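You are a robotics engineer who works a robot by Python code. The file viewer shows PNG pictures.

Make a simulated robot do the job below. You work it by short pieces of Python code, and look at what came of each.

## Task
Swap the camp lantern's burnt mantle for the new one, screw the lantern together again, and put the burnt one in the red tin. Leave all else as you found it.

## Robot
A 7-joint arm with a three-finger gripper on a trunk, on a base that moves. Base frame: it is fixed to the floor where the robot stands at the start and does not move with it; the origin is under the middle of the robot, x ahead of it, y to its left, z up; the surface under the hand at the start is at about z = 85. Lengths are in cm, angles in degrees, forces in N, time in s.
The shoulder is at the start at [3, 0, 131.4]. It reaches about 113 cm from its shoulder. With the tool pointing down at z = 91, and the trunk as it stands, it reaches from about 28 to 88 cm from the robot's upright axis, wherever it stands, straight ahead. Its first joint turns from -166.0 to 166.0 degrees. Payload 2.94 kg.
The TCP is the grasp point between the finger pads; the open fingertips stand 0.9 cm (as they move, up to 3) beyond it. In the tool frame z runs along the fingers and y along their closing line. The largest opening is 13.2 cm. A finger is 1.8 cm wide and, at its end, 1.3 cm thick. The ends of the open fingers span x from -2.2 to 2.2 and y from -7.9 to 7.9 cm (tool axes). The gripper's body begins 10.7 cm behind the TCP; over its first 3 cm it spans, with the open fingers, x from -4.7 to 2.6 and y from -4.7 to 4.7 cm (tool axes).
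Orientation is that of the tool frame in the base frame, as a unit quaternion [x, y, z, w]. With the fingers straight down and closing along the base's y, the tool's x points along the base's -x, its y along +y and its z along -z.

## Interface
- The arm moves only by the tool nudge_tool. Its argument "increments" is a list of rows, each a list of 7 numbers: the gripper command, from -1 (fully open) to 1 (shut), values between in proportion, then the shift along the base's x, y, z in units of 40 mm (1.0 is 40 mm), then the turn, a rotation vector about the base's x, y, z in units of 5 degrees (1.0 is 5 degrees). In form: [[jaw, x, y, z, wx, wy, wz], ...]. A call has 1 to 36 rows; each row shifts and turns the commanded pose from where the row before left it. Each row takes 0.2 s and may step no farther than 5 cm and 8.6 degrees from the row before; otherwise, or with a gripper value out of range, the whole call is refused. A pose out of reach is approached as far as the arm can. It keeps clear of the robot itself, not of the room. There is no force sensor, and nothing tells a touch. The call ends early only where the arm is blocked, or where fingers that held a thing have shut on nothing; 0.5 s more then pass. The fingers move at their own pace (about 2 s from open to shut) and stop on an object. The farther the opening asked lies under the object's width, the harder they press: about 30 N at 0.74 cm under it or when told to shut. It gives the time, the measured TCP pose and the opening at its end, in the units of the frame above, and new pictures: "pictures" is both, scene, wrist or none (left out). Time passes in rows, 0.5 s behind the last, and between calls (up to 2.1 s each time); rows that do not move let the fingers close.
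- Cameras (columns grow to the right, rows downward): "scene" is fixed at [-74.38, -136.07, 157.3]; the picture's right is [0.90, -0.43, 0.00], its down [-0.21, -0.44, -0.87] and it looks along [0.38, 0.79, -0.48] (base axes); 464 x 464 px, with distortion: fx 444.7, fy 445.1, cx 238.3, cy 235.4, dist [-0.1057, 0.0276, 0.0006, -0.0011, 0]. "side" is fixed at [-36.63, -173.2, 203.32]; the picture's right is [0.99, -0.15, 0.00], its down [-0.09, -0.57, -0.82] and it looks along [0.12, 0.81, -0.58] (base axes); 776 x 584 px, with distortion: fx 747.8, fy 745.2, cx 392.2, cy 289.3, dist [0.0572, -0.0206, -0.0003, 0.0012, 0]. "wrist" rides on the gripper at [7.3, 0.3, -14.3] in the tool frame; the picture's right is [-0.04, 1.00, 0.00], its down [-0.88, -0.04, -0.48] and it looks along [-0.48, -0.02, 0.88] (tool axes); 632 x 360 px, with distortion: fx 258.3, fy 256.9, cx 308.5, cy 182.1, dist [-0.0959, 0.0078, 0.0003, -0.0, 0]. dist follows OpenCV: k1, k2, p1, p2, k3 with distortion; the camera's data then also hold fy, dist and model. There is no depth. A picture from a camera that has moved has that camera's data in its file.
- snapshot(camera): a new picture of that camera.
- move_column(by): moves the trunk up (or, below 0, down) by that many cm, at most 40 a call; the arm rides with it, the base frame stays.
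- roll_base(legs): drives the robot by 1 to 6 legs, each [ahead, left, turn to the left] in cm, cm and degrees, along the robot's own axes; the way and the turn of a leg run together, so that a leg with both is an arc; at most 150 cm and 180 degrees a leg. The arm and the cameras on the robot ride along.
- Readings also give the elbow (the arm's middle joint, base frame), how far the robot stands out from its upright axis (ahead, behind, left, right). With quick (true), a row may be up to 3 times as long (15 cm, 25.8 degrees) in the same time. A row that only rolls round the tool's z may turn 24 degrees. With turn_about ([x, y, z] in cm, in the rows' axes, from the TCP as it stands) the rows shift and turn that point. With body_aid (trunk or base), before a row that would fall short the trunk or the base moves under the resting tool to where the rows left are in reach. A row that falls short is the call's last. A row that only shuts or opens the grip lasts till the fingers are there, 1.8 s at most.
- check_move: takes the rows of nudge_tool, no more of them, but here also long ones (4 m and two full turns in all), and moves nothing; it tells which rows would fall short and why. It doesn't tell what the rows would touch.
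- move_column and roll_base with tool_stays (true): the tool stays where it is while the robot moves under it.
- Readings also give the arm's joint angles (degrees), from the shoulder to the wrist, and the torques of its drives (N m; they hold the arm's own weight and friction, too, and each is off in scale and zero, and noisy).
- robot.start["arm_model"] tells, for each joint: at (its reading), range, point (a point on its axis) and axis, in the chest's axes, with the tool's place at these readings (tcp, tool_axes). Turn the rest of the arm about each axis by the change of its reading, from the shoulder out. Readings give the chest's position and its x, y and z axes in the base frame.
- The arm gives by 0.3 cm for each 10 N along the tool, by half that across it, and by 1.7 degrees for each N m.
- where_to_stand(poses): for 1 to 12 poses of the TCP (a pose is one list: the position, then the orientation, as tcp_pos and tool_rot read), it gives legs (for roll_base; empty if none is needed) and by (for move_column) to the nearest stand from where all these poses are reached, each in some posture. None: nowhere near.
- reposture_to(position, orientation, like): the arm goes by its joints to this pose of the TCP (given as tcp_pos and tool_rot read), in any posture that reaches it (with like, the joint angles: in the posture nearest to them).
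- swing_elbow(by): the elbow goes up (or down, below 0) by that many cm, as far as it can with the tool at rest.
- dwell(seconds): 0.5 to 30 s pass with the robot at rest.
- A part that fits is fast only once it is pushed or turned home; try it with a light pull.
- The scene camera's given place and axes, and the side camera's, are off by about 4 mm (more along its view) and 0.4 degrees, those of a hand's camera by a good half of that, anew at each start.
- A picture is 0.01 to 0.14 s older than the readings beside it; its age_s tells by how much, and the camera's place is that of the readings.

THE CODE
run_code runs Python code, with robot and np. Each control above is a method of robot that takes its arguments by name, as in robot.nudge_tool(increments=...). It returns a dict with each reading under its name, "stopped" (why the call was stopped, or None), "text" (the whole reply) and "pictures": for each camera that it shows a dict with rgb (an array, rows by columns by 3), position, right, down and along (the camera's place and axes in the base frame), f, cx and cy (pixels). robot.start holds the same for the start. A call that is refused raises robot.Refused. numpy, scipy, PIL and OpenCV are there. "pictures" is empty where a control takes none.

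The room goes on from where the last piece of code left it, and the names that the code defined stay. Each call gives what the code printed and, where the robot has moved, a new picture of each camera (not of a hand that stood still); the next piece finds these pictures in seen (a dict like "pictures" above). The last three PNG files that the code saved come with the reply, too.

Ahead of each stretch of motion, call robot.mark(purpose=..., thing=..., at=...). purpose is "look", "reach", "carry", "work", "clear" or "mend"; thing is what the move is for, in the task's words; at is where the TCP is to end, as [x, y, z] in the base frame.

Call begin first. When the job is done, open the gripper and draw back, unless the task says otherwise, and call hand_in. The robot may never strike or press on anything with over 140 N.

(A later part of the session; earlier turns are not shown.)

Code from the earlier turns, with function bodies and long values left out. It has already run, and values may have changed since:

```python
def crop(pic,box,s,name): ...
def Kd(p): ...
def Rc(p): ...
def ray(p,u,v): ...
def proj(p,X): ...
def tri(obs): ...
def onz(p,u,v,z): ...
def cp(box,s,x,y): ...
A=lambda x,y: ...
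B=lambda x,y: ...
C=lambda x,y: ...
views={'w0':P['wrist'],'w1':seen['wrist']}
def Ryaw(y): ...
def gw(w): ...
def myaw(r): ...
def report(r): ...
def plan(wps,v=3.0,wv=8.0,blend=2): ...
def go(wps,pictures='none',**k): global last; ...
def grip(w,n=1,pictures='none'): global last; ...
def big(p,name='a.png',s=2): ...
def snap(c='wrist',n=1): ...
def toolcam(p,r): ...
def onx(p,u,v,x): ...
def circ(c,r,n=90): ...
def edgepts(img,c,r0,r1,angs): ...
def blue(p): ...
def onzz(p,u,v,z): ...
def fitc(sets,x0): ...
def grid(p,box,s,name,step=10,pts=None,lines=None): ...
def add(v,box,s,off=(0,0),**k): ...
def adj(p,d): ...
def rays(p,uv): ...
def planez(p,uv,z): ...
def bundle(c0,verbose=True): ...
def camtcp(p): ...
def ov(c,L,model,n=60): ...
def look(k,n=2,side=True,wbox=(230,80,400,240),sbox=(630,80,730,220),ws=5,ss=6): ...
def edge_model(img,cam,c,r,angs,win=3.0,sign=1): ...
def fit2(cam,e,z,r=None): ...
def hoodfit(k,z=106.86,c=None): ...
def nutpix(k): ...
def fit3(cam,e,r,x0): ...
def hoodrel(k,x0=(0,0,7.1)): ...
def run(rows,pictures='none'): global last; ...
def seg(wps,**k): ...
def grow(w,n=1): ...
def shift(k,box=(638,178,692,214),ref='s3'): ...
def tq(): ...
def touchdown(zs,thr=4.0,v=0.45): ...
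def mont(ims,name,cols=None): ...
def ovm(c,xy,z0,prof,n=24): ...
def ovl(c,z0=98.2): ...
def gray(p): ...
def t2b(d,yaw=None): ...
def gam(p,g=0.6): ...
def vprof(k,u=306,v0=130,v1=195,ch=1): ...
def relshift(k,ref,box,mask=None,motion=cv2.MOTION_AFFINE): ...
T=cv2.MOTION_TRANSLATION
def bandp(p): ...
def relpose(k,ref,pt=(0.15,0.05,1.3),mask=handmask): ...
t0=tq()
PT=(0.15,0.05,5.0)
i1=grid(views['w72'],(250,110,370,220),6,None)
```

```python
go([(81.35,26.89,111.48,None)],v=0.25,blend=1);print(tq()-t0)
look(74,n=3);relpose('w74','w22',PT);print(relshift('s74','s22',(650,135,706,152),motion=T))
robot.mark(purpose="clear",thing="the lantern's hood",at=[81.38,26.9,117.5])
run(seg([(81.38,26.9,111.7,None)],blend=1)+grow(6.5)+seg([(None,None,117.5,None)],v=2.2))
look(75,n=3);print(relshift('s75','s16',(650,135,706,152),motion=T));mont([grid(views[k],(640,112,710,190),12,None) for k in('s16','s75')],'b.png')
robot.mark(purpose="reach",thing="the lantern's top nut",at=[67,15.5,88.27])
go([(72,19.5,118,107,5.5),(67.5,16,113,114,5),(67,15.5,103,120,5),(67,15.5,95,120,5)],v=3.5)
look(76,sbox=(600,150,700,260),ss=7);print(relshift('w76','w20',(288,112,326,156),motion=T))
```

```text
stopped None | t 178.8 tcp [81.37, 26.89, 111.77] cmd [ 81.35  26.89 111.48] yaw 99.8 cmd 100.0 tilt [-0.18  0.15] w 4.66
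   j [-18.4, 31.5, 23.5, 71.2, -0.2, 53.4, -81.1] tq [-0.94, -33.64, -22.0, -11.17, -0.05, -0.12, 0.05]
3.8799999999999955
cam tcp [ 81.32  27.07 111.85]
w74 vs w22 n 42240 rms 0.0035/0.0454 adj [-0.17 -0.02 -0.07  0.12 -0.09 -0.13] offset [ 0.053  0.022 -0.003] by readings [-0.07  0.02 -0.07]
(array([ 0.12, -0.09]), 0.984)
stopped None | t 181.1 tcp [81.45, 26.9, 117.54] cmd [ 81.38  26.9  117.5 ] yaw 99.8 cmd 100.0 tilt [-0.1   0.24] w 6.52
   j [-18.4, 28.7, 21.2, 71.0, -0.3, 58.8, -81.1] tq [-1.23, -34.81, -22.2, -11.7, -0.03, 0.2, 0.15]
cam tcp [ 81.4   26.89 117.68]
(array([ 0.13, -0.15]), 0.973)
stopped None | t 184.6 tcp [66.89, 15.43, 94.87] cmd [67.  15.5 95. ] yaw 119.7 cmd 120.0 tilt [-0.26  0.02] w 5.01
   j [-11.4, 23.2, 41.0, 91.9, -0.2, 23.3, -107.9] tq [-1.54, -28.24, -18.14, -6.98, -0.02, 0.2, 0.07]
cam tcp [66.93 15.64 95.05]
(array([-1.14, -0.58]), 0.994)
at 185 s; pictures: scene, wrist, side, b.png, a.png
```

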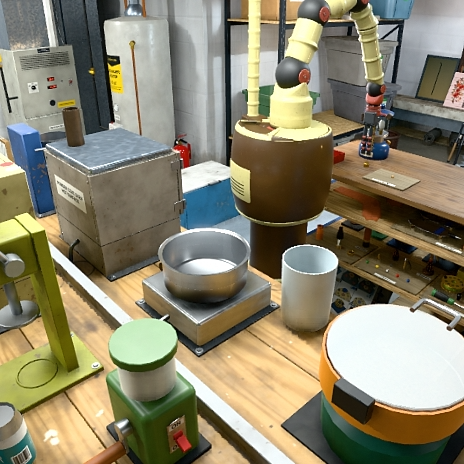

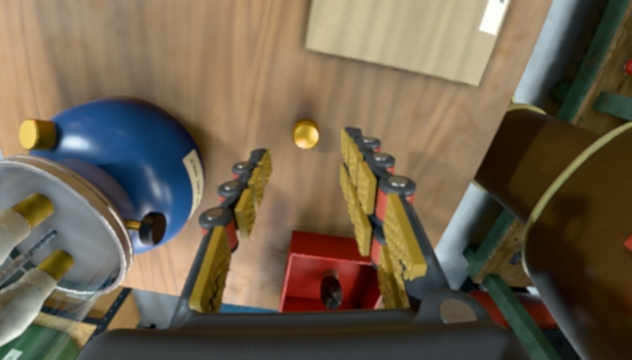

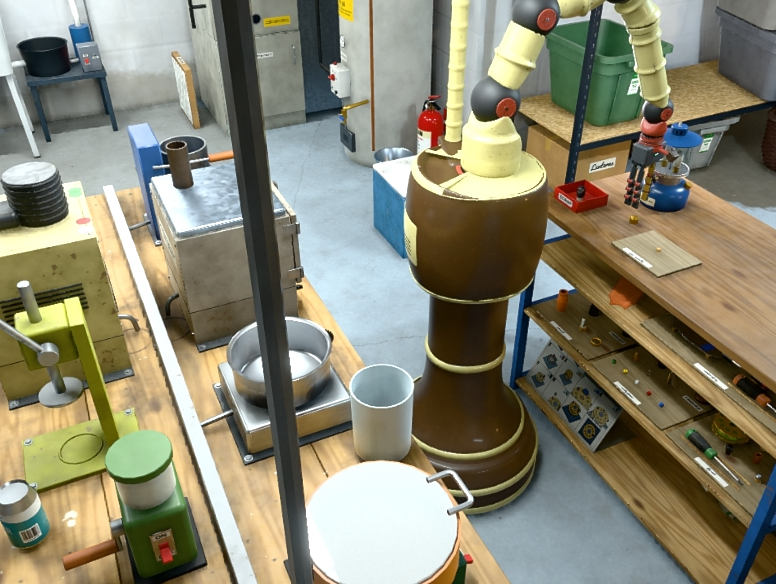

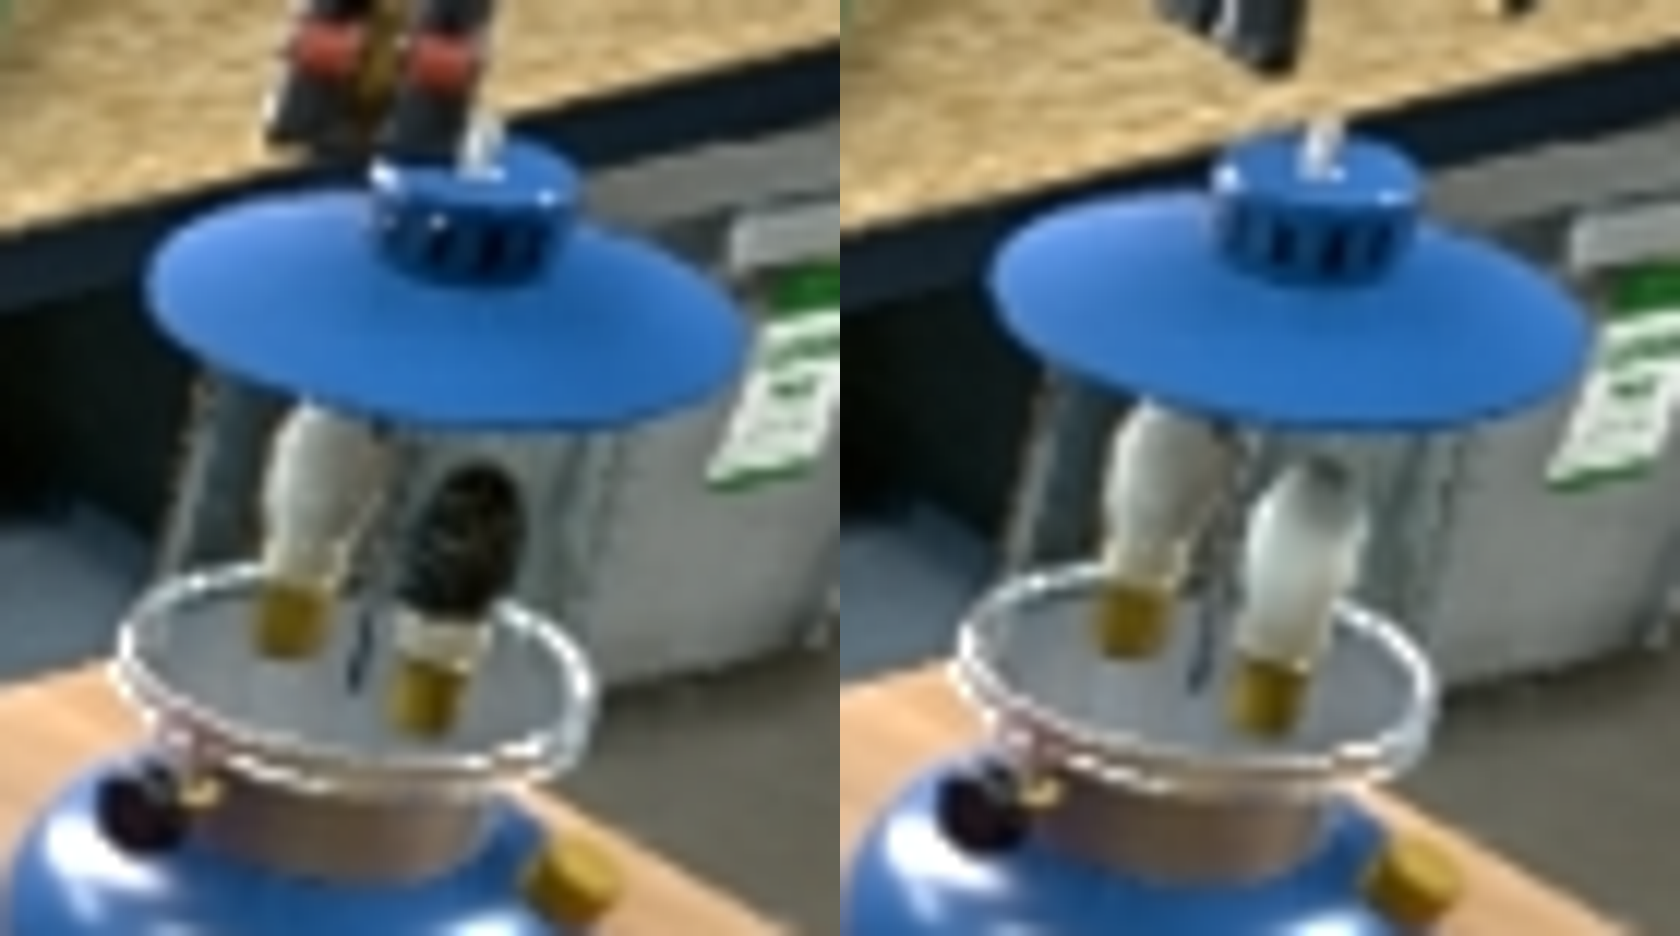

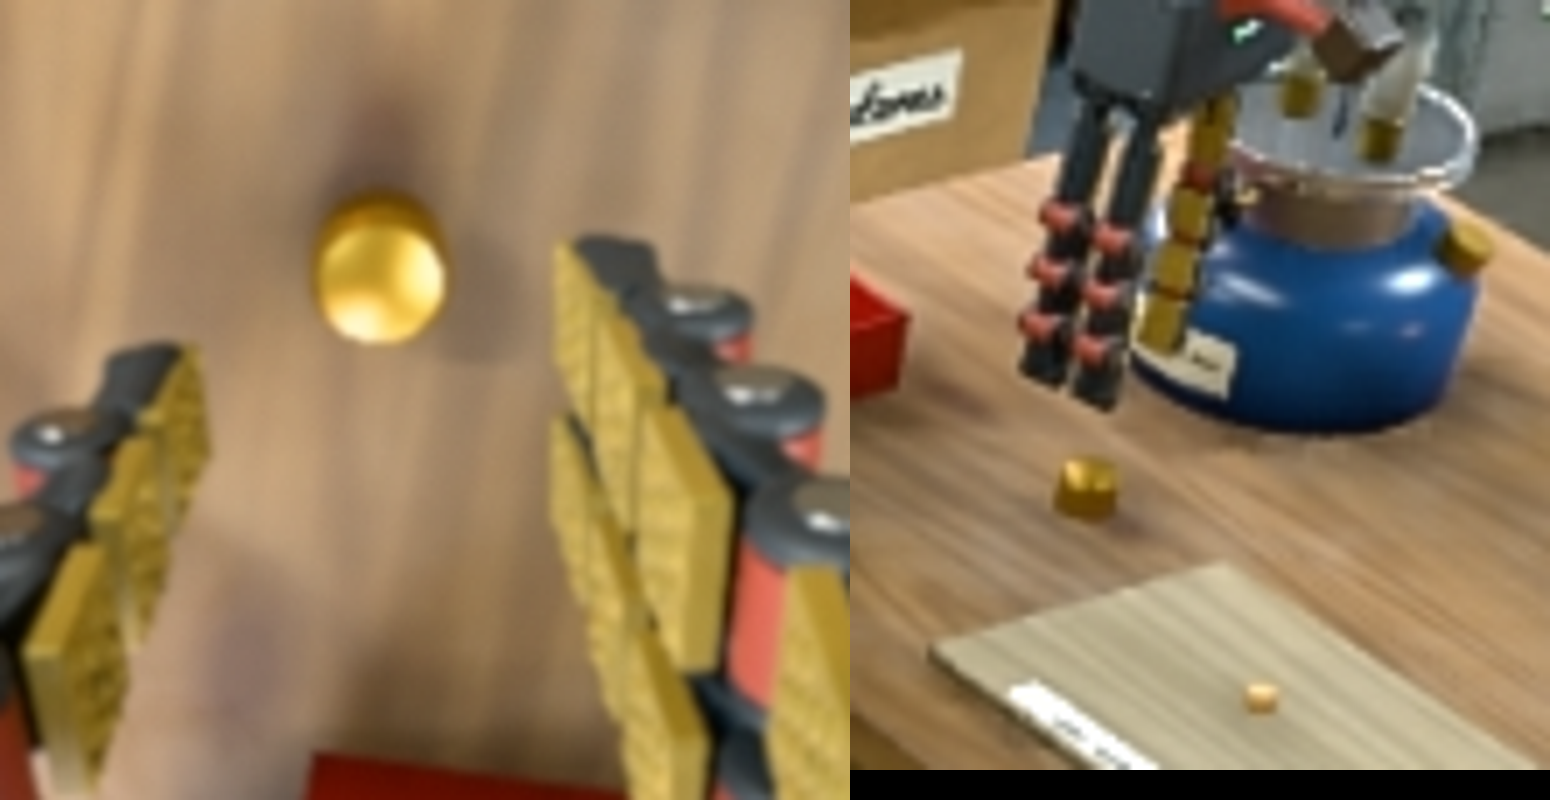

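```python
run(seg([(67.03,15.49,88.28,120,3.8)],v=1.5)+seg([(None,None,None,None,2.9)],blend=1)+grow(1.6,2))
look(77,sbox=(600,150,700,260),ss=7);print(relshift('w77','w19',(290,140,322,186),motion=T),nutpix('w77'))
robot.mark(purpose="carry",thing="the top nut, onto the stud",at=[81.4,26.95,114.2])
go([(None,None,91,None,None,1.6),(67,15.5,105,122),(68,16,114,135),(74,20.5,118.5,155),(81.4,26.95,118.5,180),(81.4,26.95,116,187,None,1.0)],v=3.3)
look(78,n=3);print(nutpix('w78'),nutpix('w15'),hoodrel('w78',(0.1,0,9.1)))
PN=(0.15,0.05,3.0);relpose('w78','w15',PN);relpose('w78','w13',PN);relpose('w10','w15',PN);relpose('w13','w15',PN)
```

```text
stopped None | t 188.3 tcp [67.07, 15.6, 88.32] cmd [67.03 15.49 88.28] yaw 119.7 cmd 120.0 tilt [-0.04  0.16] w 2.44
   j [-11.5, 30.9, 42.9, 87.1, -0.4, 19.0, -107.7] tq [-0.93, -30.49, -17.2, -5.18, 0.18, 0.03, 0.08]
cam tcp [67.24 15.71 88.42]
(array([ 0.02, -0.91]), 0.999) [306.01 179.86]
stopped None | t 192.9 tcp [81.39, 27.06, 116.09] cmd [ 81.4   26.95 116.  ] yaw 186.8 cmd 187.0 tilt [-0.09 -0.35] w 2.44
   j [-18.3, 29.2, 22.2, 70.9, 0.3, 57.2, -168.6] tq [-0.86, -36.07, -22.67, -11.99, 0.01, -0.09, 0.19]
cam tcp [ 81.63  27.1  116.15]
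[306.09 179.83] [306.08 180.42] (array([-0.069,  0.186,  9.134]), np.float64(0.018))
w78 vs w15 n 59373 rms 0.0105/0.0368 adj [-0.06 -0.06  0.02  0.2   0.02 -0.04] offset [0.189 0.15  1.11 ] by readings [0.21 0.09 1.13]
w78 vs w13 n 59039 rms 0.0118/0.0385 adj [ 0.1  -0.05  0.04  0.19  0.12 -0.06] offset [0.259 0.083 1.614] by readings [0.29 0.15 1.65]
w10 vs w15 n 59601 rms 0.0046/0.0368 adj [ 0.03 -0.12  0.09  0.1   0.24 -0.56] offset [-0.052  0.049 -0.704] by readings [-0.08  0.02 -0.58]
w13 vs w15 n 59423 rms 0.0047/0.0368 adj [-0.11  0.02 -0.05 -0.01 -0.07  0.04] offset [-0.076  0.025 -0.479] by readings [-0.08 -0.06 -0.53]
at 193 s; pictures: scene, wrist, side, a.png
```

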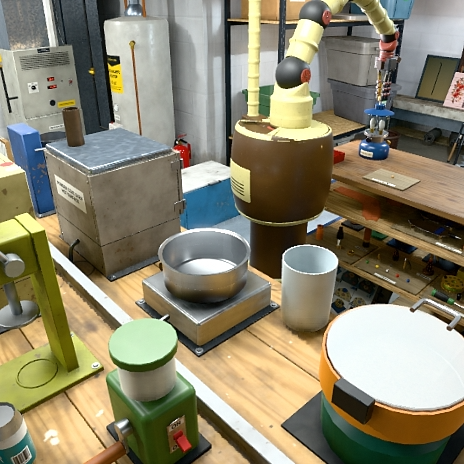

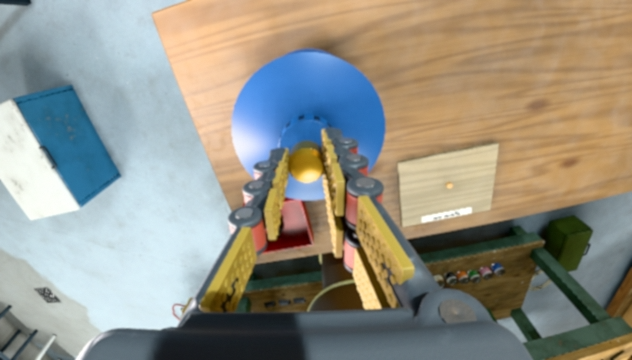

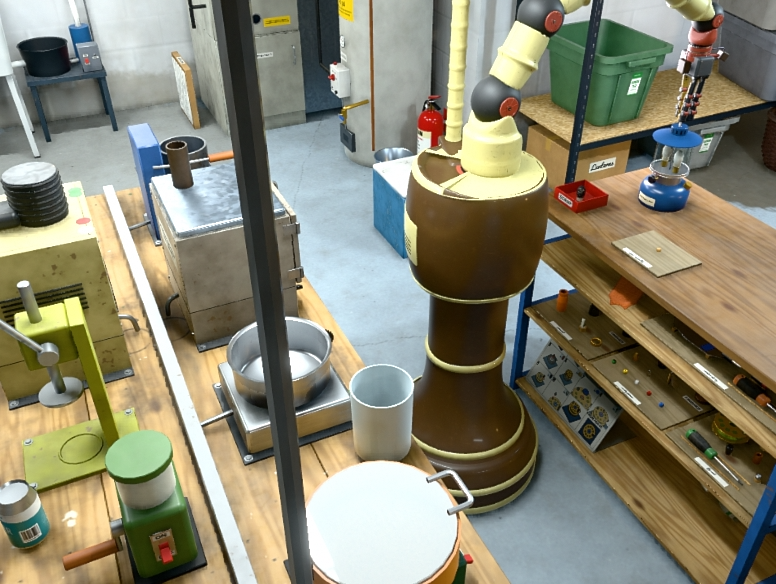

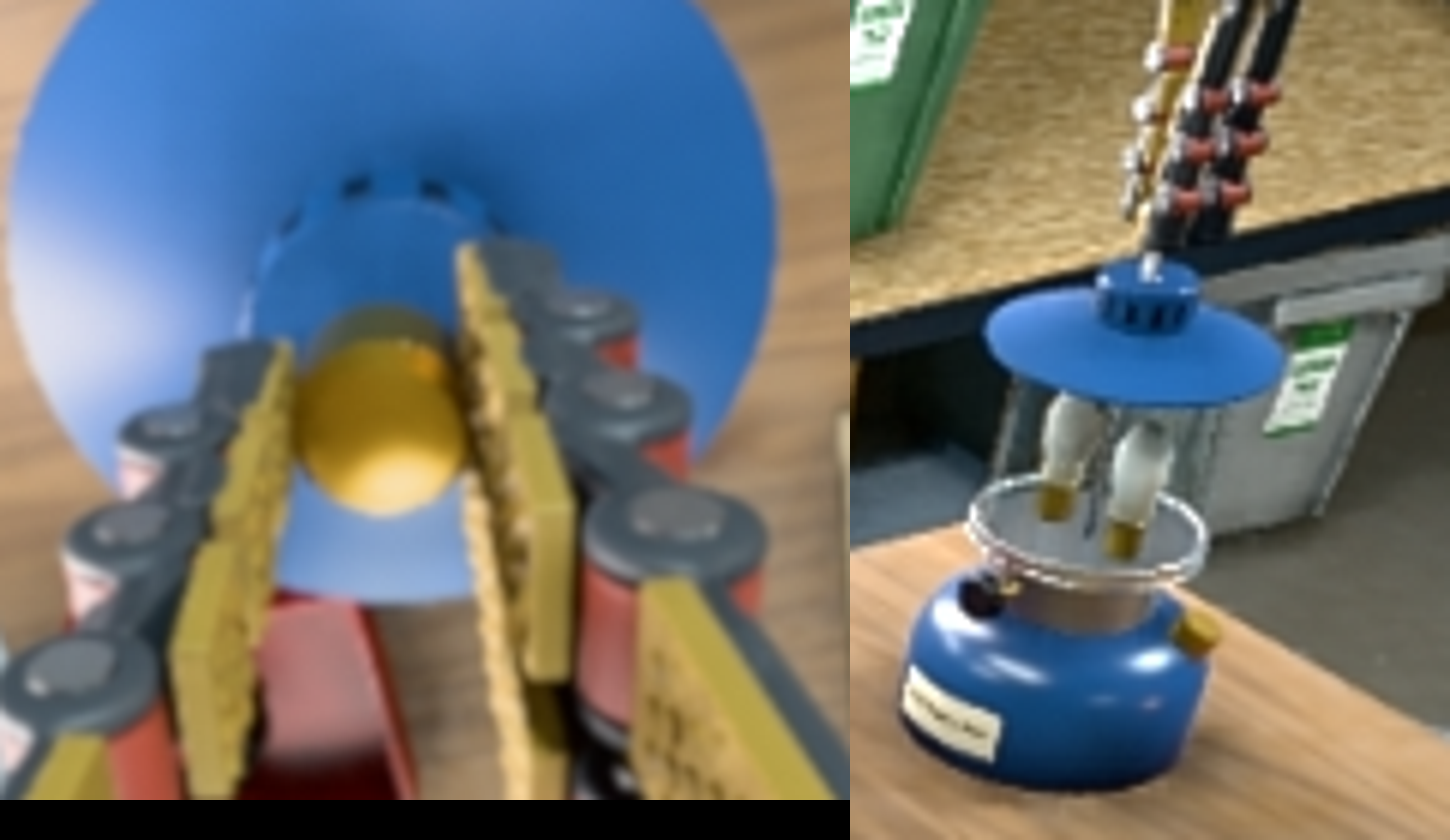

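```python
t0=tq()
go([(81.15,26.84,115.65,None)],v=0.3,blend=1)
look(79,n=3);print(hoodrel('w79',(0.1,0,8.8)));relpose('w79','w15',PN);d=relpose('w79','w13',PN)
```

```text
stopped None | t 193.6 tcp [81.18, 26.8, 115.72] cmd [ 81.15  26.84 115.65] yaw 186.8 cmd 187.0 tilt [-0.09 -0.35] w 2.44
   j [-18.3, 28.8, 22.6, 71.5, 0.4, 56.7, -168.6] tq [-1.68, -34.61, -22.05, -12.11, 0.02, 0.17, 0.11]
cam tcp [ 81.21  27.05 115.9 ]
(array([0.364, 0.083, 8.868]), np.float64(0.015))
w79 vs w15 n 59861 rms 0.0112/0.0367 adj [ 0.02 -0.04  0.02  0.09 -0.12 -0.03] offset [-0.224 -0.01   0.85 ] by readings [-0.22  0.05  0.87]
w79 vs w13 n 59800 rms 0.0123/0.0385 adj [ 0.16 -0.03  0.05  0.08 -0.03 -0.06] offset [-0.156 -0.066  1.351] by readings [-0.15  0.11  1.4 ]
at 194 s; pictures: scene, wrist, side, a.png
```

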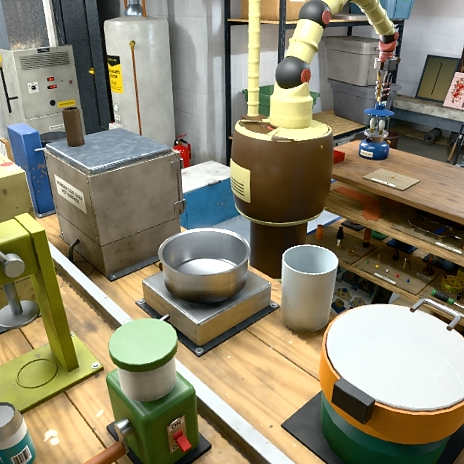

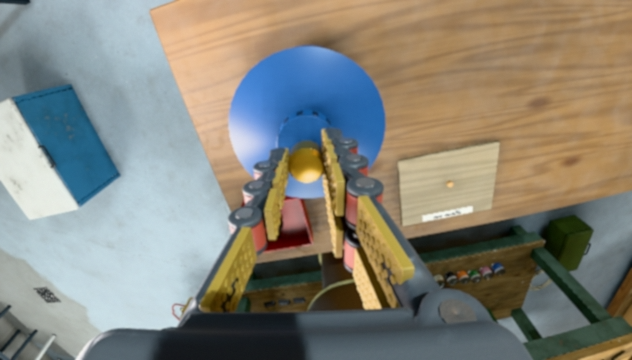

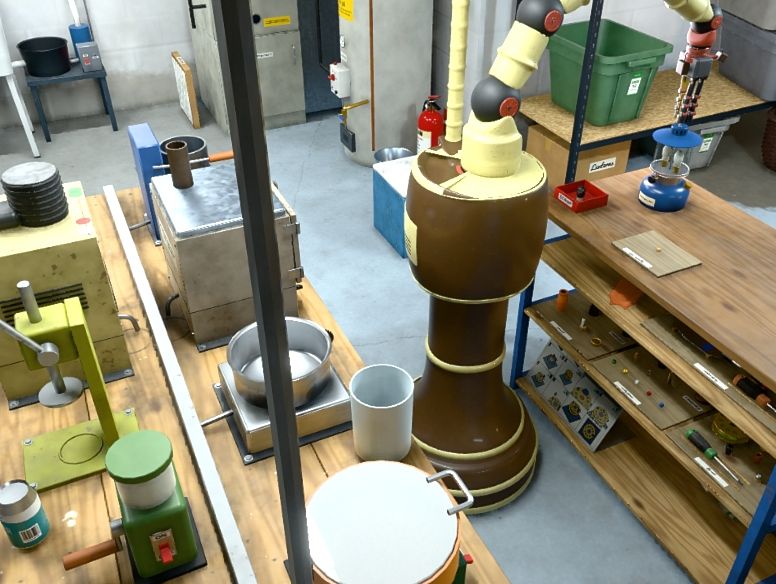

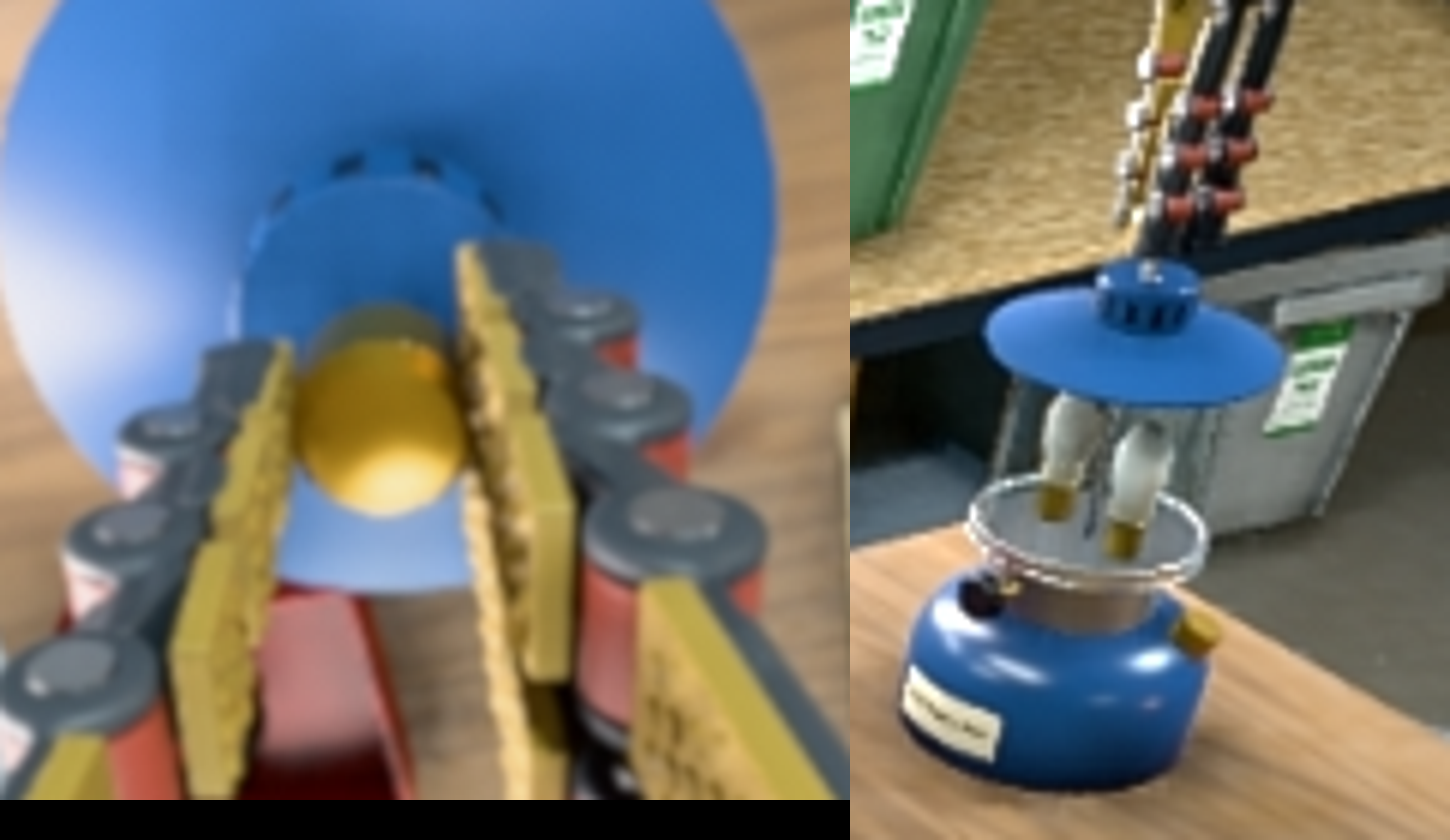

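```python
go([(81.29,26.89,115.4,None)],v=0.15,blend=1)
look(80,n=2);d=relpose('w80','w13',PN)
if np.linalg.norm(d[:2])<0.12:
    go([(81.29-0.6*d[0],26.89-0.6*d[1],115.3,None),(None,None,114.8,None)],v=0.2,blend=1);print(tq()-t0)
    look(81,n=2);d=relpose('w81','w13',PN);print(nutpix('w81'))
```

```text
stopped None | t 194.3 tcp [81.34, 27.0, 115.37] cmd [ 81.29  26.89 115.4 ] yaw 186.8 cmd 187.0 tilt [-0.09 -0.35] w 2.44
   j [-18.3, 29.2, 22.6, 71.2, 0.3, 56.6, -168.6] tq [-1.37, -35.6, -22.5, -11.39, -0.04, -0.04, 0.09]
cam tcp [ 81.33  27.13 115.6 ]
w80 vs w13 n 59772 rms 0.0117/0.0385 adj [ 0.17 -0.13  0.    0.14  0.06 -0.  ] offset [0.059 0.028 1.05 ] by readings [-0.02  0.17  1.09]
stopped None | t 195.4 tcp [81.23, 27.05, 114.81] cmd [ 81.25  26.87 114.8 ] yaw 186.8 cmd 187.0 tilt [-0.2  -0.59] w 2.44
   j [-18.2, 29.1, 23.0, 71.6, 0.4, 55.6, -168.7] tq [0.24, -34.97, -21.2, -9.78, -0.14, 0.7, 0.07]
4.780000000000001
cam tcp [ 81.33  27.08 115.01]
w81 vs w13 n 59879 rms 0.0113/0.0385 adj [ 0.12 -0.04  0.01  0.11  0.01 -0.03] offset [-0.002  0.01   0.497] by readings [-0.01  0.13  0.51]
[306.06 179.83]
at 195 s; pictures: scene, wrist, side, a.png
```

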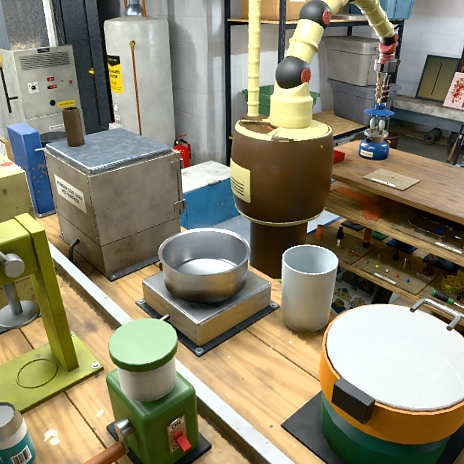

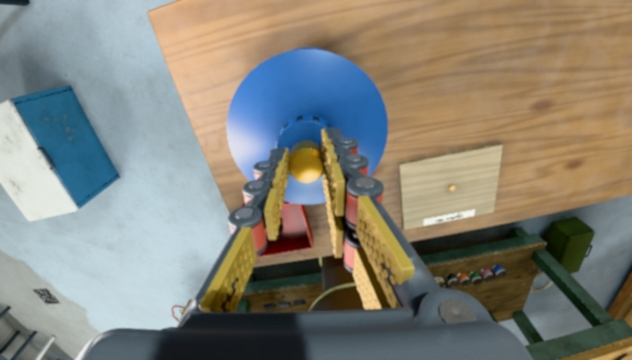

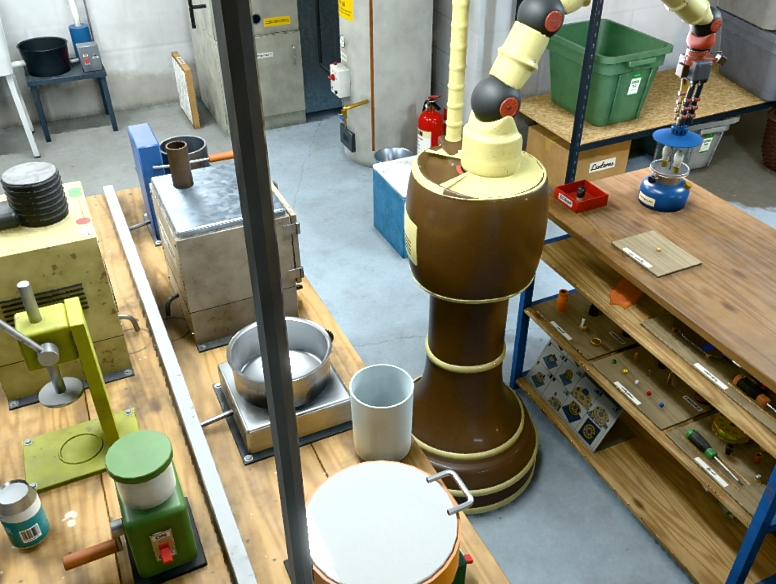

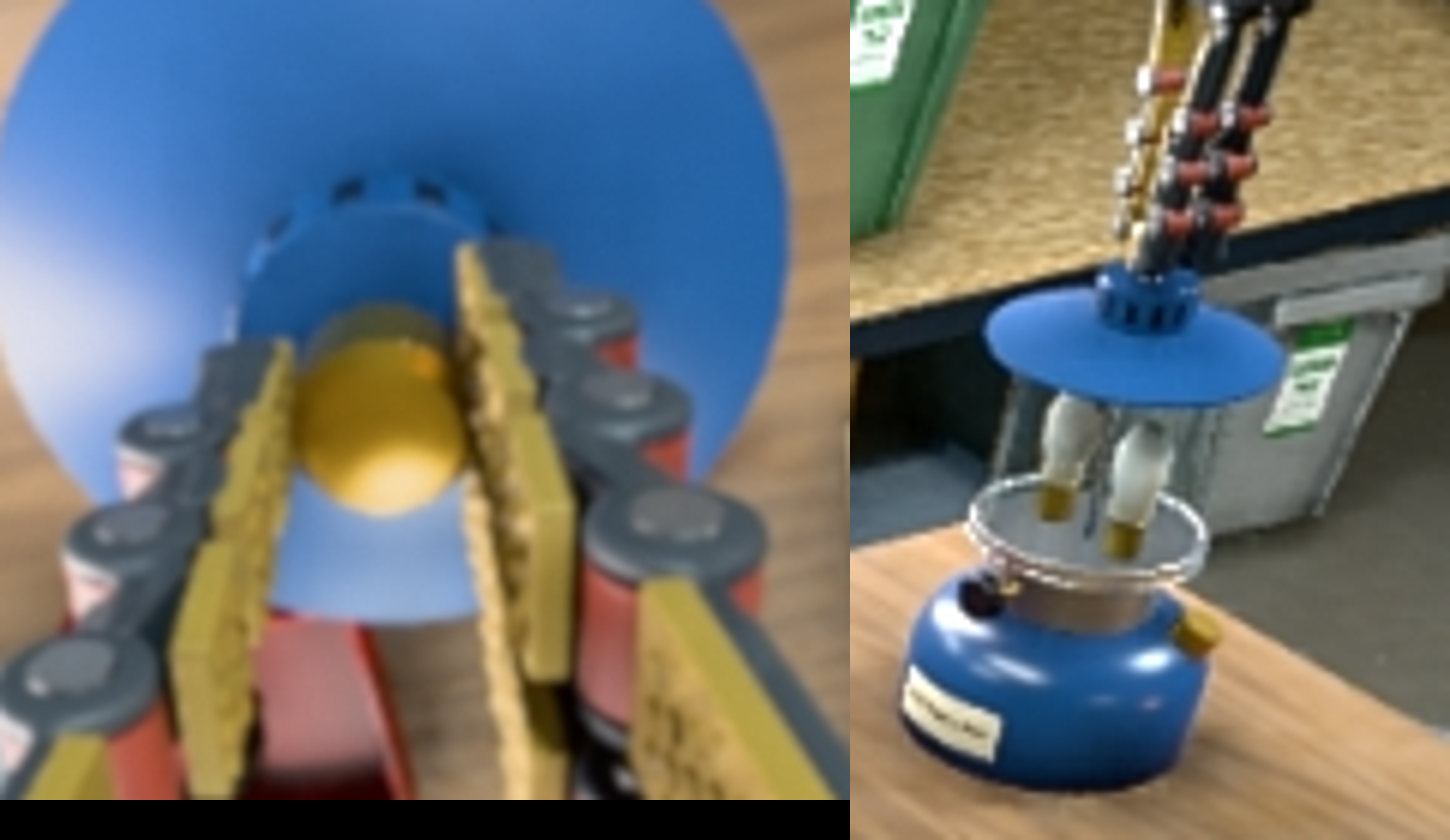

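```python
robot.mark(purpose="work",thing="screw the lantern's top nut on",at=[81.35,26.92,113.9])
go([(81.3,26.9,114.1,None)],v=0.2,blend=1);print(tq()-t0)
look(82,n=3);d=relpose('w82','w13',PN);print(nutpix('w82'),hoodrel('w82',(0.1,0,7.5)),shift('s82'))
```

```text
stopped None | t 196.6 tcp [81.35, 26.91, 114.46] cmd [ 81.3  26.9 114.1] yaw 186.8 cmd 187.0 tilt [-0.2  -0.47] w 2.44
   j [-18.2, 29.7, 23.0, 71.2, 0.5, 55.5, -168.8] tq [1.34, -31.11, -18.7, -8.8, -0.55, 0.32, 0.04]
12.120000000000005
cam tcp [ 81.31  27.09 114.57]
w82 vs w13 n 60133 rms 0.0108/0.0384 adj [ 0.22 -0.04 -0.04 -0.02  0.24 -0.05] offset [ 0.031 -0.005  0.081] by readings [-0.04  0.14  0.07]
[306.06 179.85] (array([0.107, 0.131, 7.578]), np.float64(0.014)) [-0.11  0.03]
at 197 s; pictures: scene, wrist, side, a.png
```

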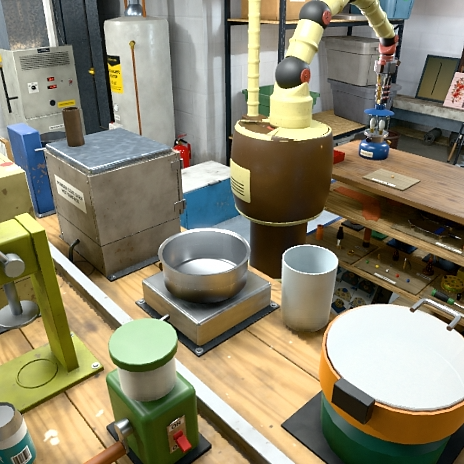

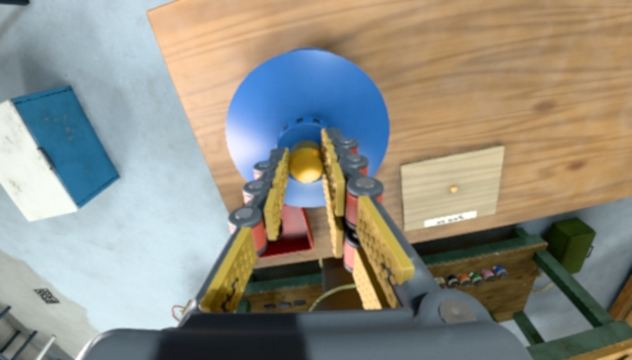

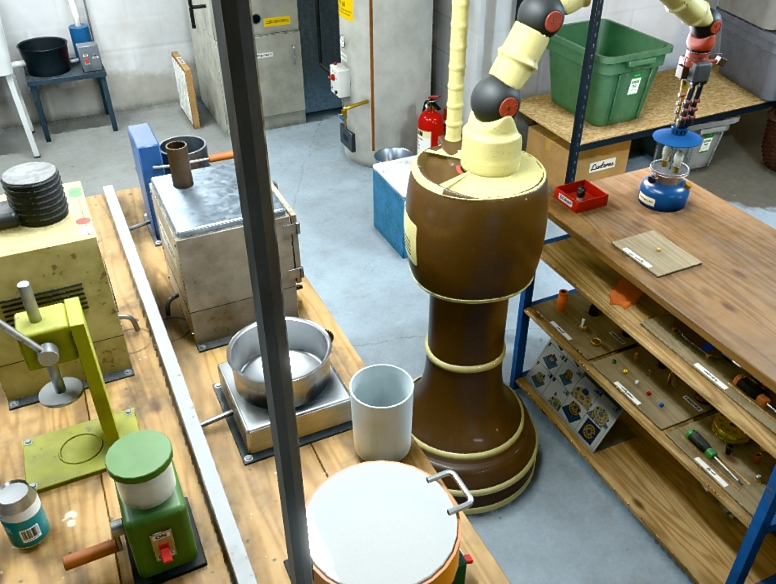

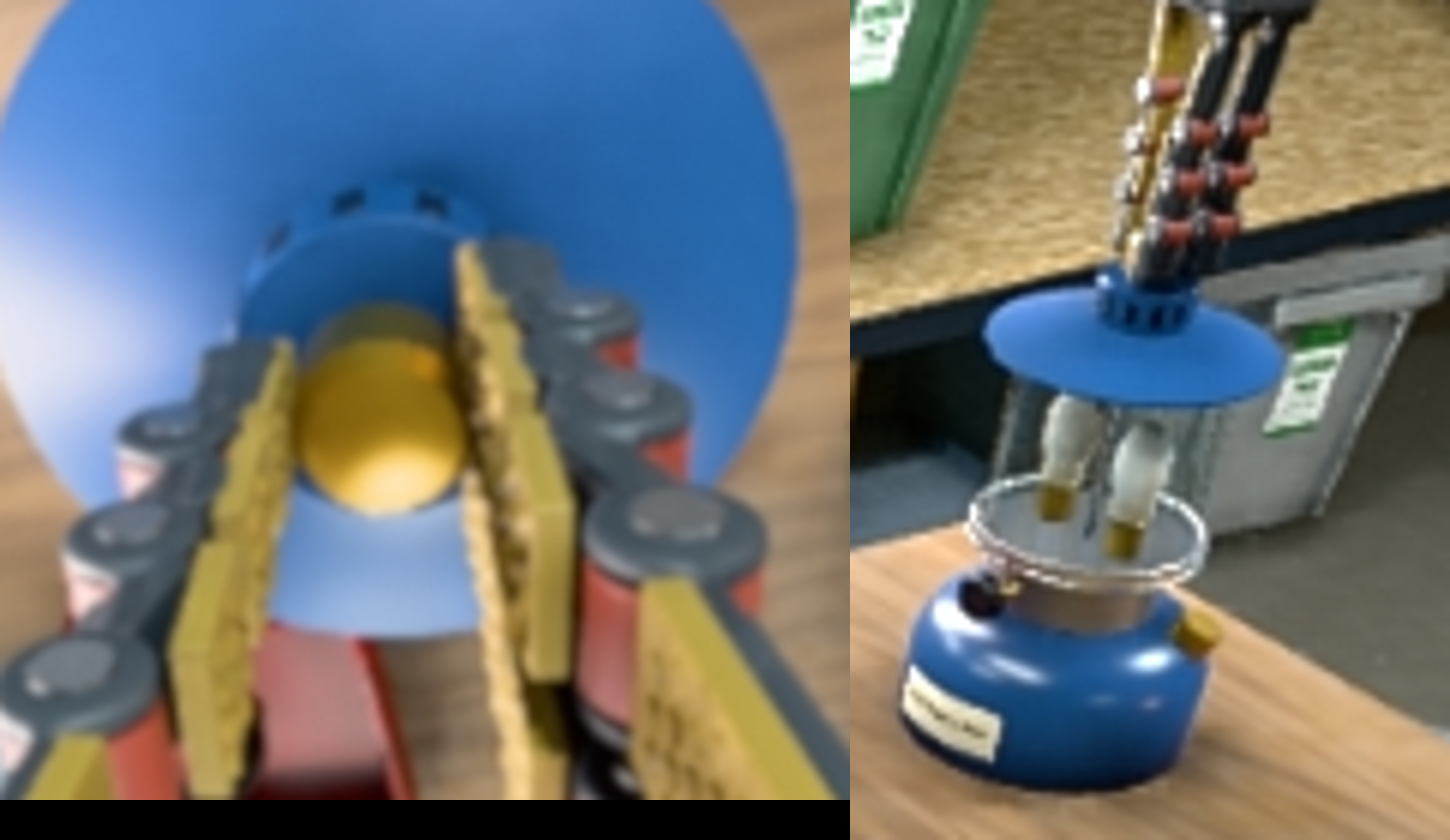

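```python
run(seg([(81.33,26.87,114.1,150),(81.35,26.87,114.03,-151)],wv=15));print(tq()-t0)
look(83,n=3);relpose('w83','w5',PN);relpose('w14','w5',PN);relpose('w11','w5',PN);relpose('w9','w5',PN);print(nutpix('w83'),hoodrel('w83',(0.1,0,7.4)),shift('s83'))
mont([grid(views[k],(662,105,700,145),10,None) for k in('s5','s9','s11','s14','s83')],'b.png')
```

```text
stopped None | t 201.7 tcp [81.33, 26.88, 114.35] cmd [ 81.35  26.87 114.03] yaw -150.8 cmd -151.0 tilt [ 0.06 -0.22] w 2.44
   j [-18.2, 29.7, 23.3, 70.9, 0.5, 55.8, 168.9] tq [-1.43, -32.24, -20.34, -10.17, 0.04, 0.23, 0.15]
7.980000000000004
cam tcp [ 81.36  27.15 114.43]
w83 vs w5 n 67320 rms 0.0047/0.0646 adj [ 0.1   0.1  -0.01  0.04 -0.36  0.52] offset [0.008 0.018 0.446] by readings [0.   0.24 0.38]
w14 vs w5 n 67510 rms 0.0049/0.0645 adj [ 0.07 -0.08 -0.03  0.17 -0.02  0.08] offset [0.014 0.057 0.391] by readings [-0.05  0.1   0.38]
w11 vs w5 n 67486 rms 0.0049/0.0646 adj [ 0.14  0.09 -0.08  0.01 -0.04  0.12] offset [0.039 0.058 0.383] by readings [0.01 0.22 0.27]
w9 vs w5 n 67639 rms 0.0037/0.0645 adj [ 0.08 -0.01  0.07 -0.06 -0.01  0.01] offset [-0.026  0.035  0.174] by readings [-0.06  0.11  0.25]
[305.99 180.08] (array([0.129, 0.132, 7.488]), np.float64(0.012)) [-0.1   0.04]
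at 202 s; pictures: scene, wrist, side, a.png, b.png
```

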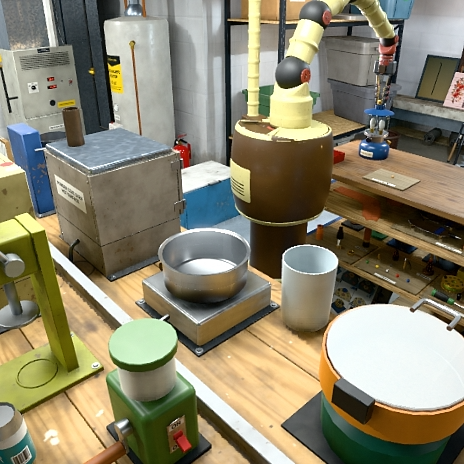

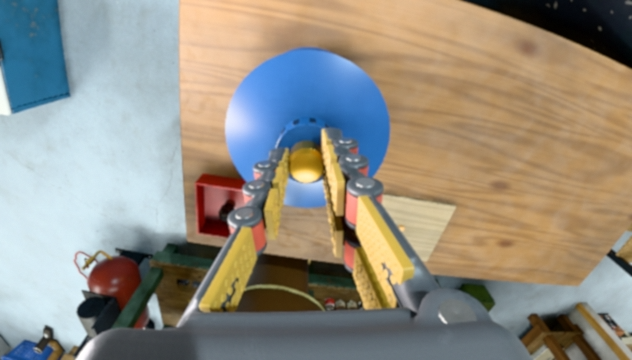

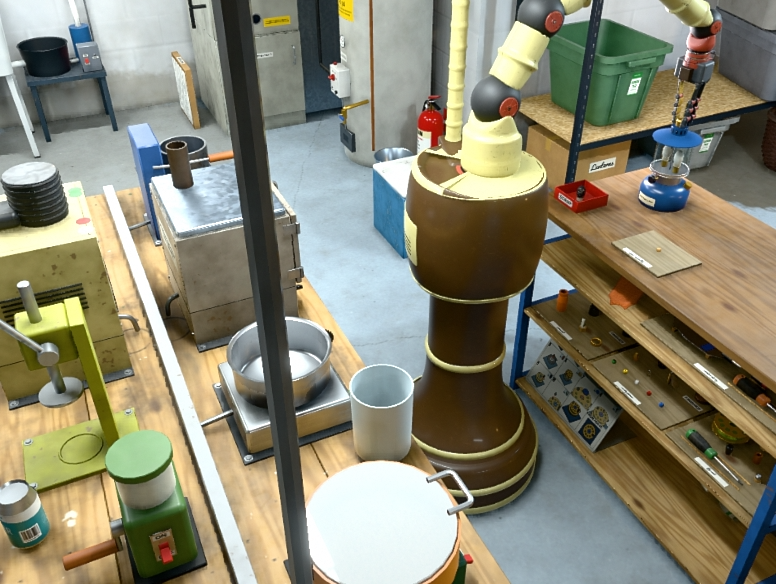

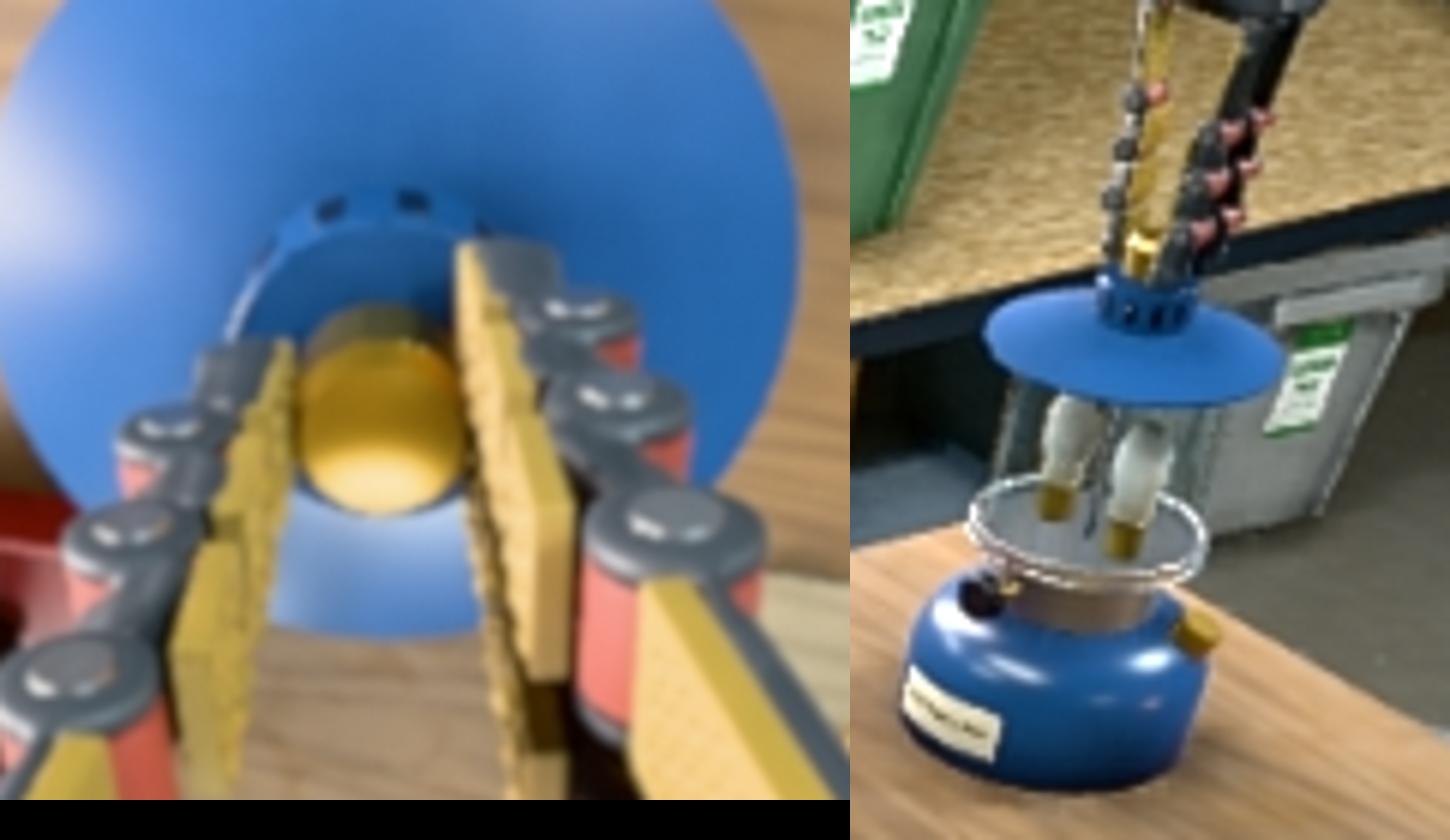

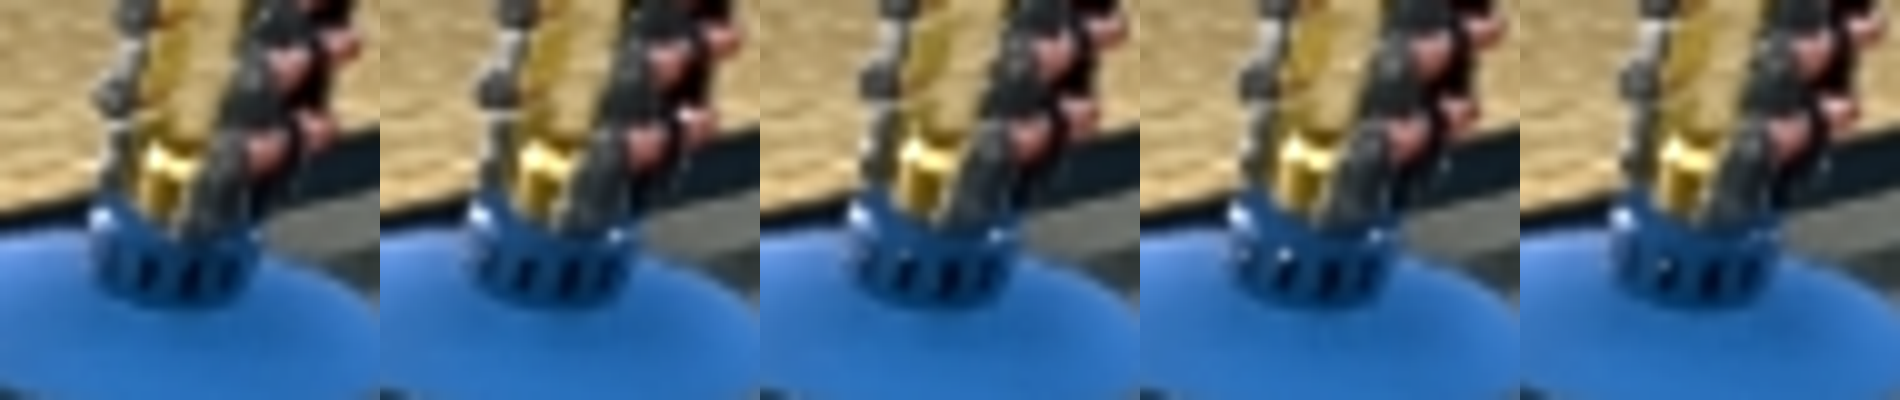

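```python
def nutz(k): return relshift(k,'s5',(675,117,683,125),motion=T)
run(seg([(None,None,114.15,None)],blend=1)+grow(3.8)+seg([(81.35,26.88,114.05,187)],wv=22)+grow(1.6,2))
look(84,n=3);print(nutpix('w84'),hoodrel('w84',(0.1,0,7.3)))
run(seg([(None,None,113.93,150),(None,None,113.82,-151)],wv=16))
look(85,n=4);print(nutpix('w85'),hoodrel('w85',(0.1,0,7.2)),shift('s85'))
for k in('s9','s11','s14','s83','s85'):print(k,nutz(k))
mont([grid(views[k],(668,110,692,135),14,None) for k in('s5','s9','s11','s83','s85')],'b.png')
```

```text
stopped None | t 208.0 tcp [81.22, 27.04, 114.14] cmd [ 81.35  26.88 114.05] yaw 186.7 cmd 187.0 tilt [ 0.01 -0.11] w 2.44
   j [-18.2, 30.4, 21.9, 72.2, 0.3, 55.2, -168.6] tq [0.37, -36.09, -22.01, -12.03, -0.78, -0.36, 0.02]
cam tcp [ 81.32  27.09 114.23]
[306.05 180.69] (array([0.211, 0.112, 7.203]), np.float64(0.013))
stopped None | t 213.0 tcp [81.29, 26.9, 114.0] cmd [ 81.35  26.88 113.82] yaw -151.6 cmd -151.0 tilt [ 0.17 -0.19] w 2.44
   j [-18.2, 30.5, 22.4, 71.4, 0.4, 55.6, 169.6] tq [-0.23, -32.41, -19.28, -9.55, -0.39, -0.38, 0.17]
cam tcp [ 81.42  27.05 114.06]
[305.97 180.88] (array([0.227, 0.135, 7.117]), np.float64(0.012)) [-0.11  0.05]
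s9 (array([ 0.  , -0.14]), 0.858)
s11 (array([-0.22, -0.64]), 0.931)
Traceback (most recent call last):
  File "code72", line 7, in <module>
    for k in('s9','s11','s14','s83','s85'):print(k,nutz(k))
                                                   ~~~~^^^
  File "code72", line 2, in nutz
    def nutz(k): return relshift(k,'s5',(675,117,683,125),motion=T)
                        ~~~~~~~~^^^^^^^^^^^^^^^^^^^^^^^^^^^^^^^^^^^
  File "code47", line 6, in relshift
    cc,M=cv2.findTransformECC(g(views[ref]),g(views[k]),np.eye(2,3,dtype=np.float32),motion,(3,200,1e-6),None,1)
         ~~~~~~~~~~~~~~~~~~~~^^^^^^^^^^^^^^^^^^^^^^^^^^^^^^^^^^^^^^^^^^^^^^^^^^^^^^^^^^^^^^^^^^^^^^^^^^^^^^^^^^^
cv2.error: OpenCV(4.12.0) /io/opencv/modules/video/src/ecc.cpp:589: error: (-7:Iterations do not converge) The algorithm stopped before its convergence. The correlation is going to be minimized. Images may be uncorrelated or non-overlapped in function 'findTransformECC'
at 213 s; pictures: scene, wrist, side, a.png
```

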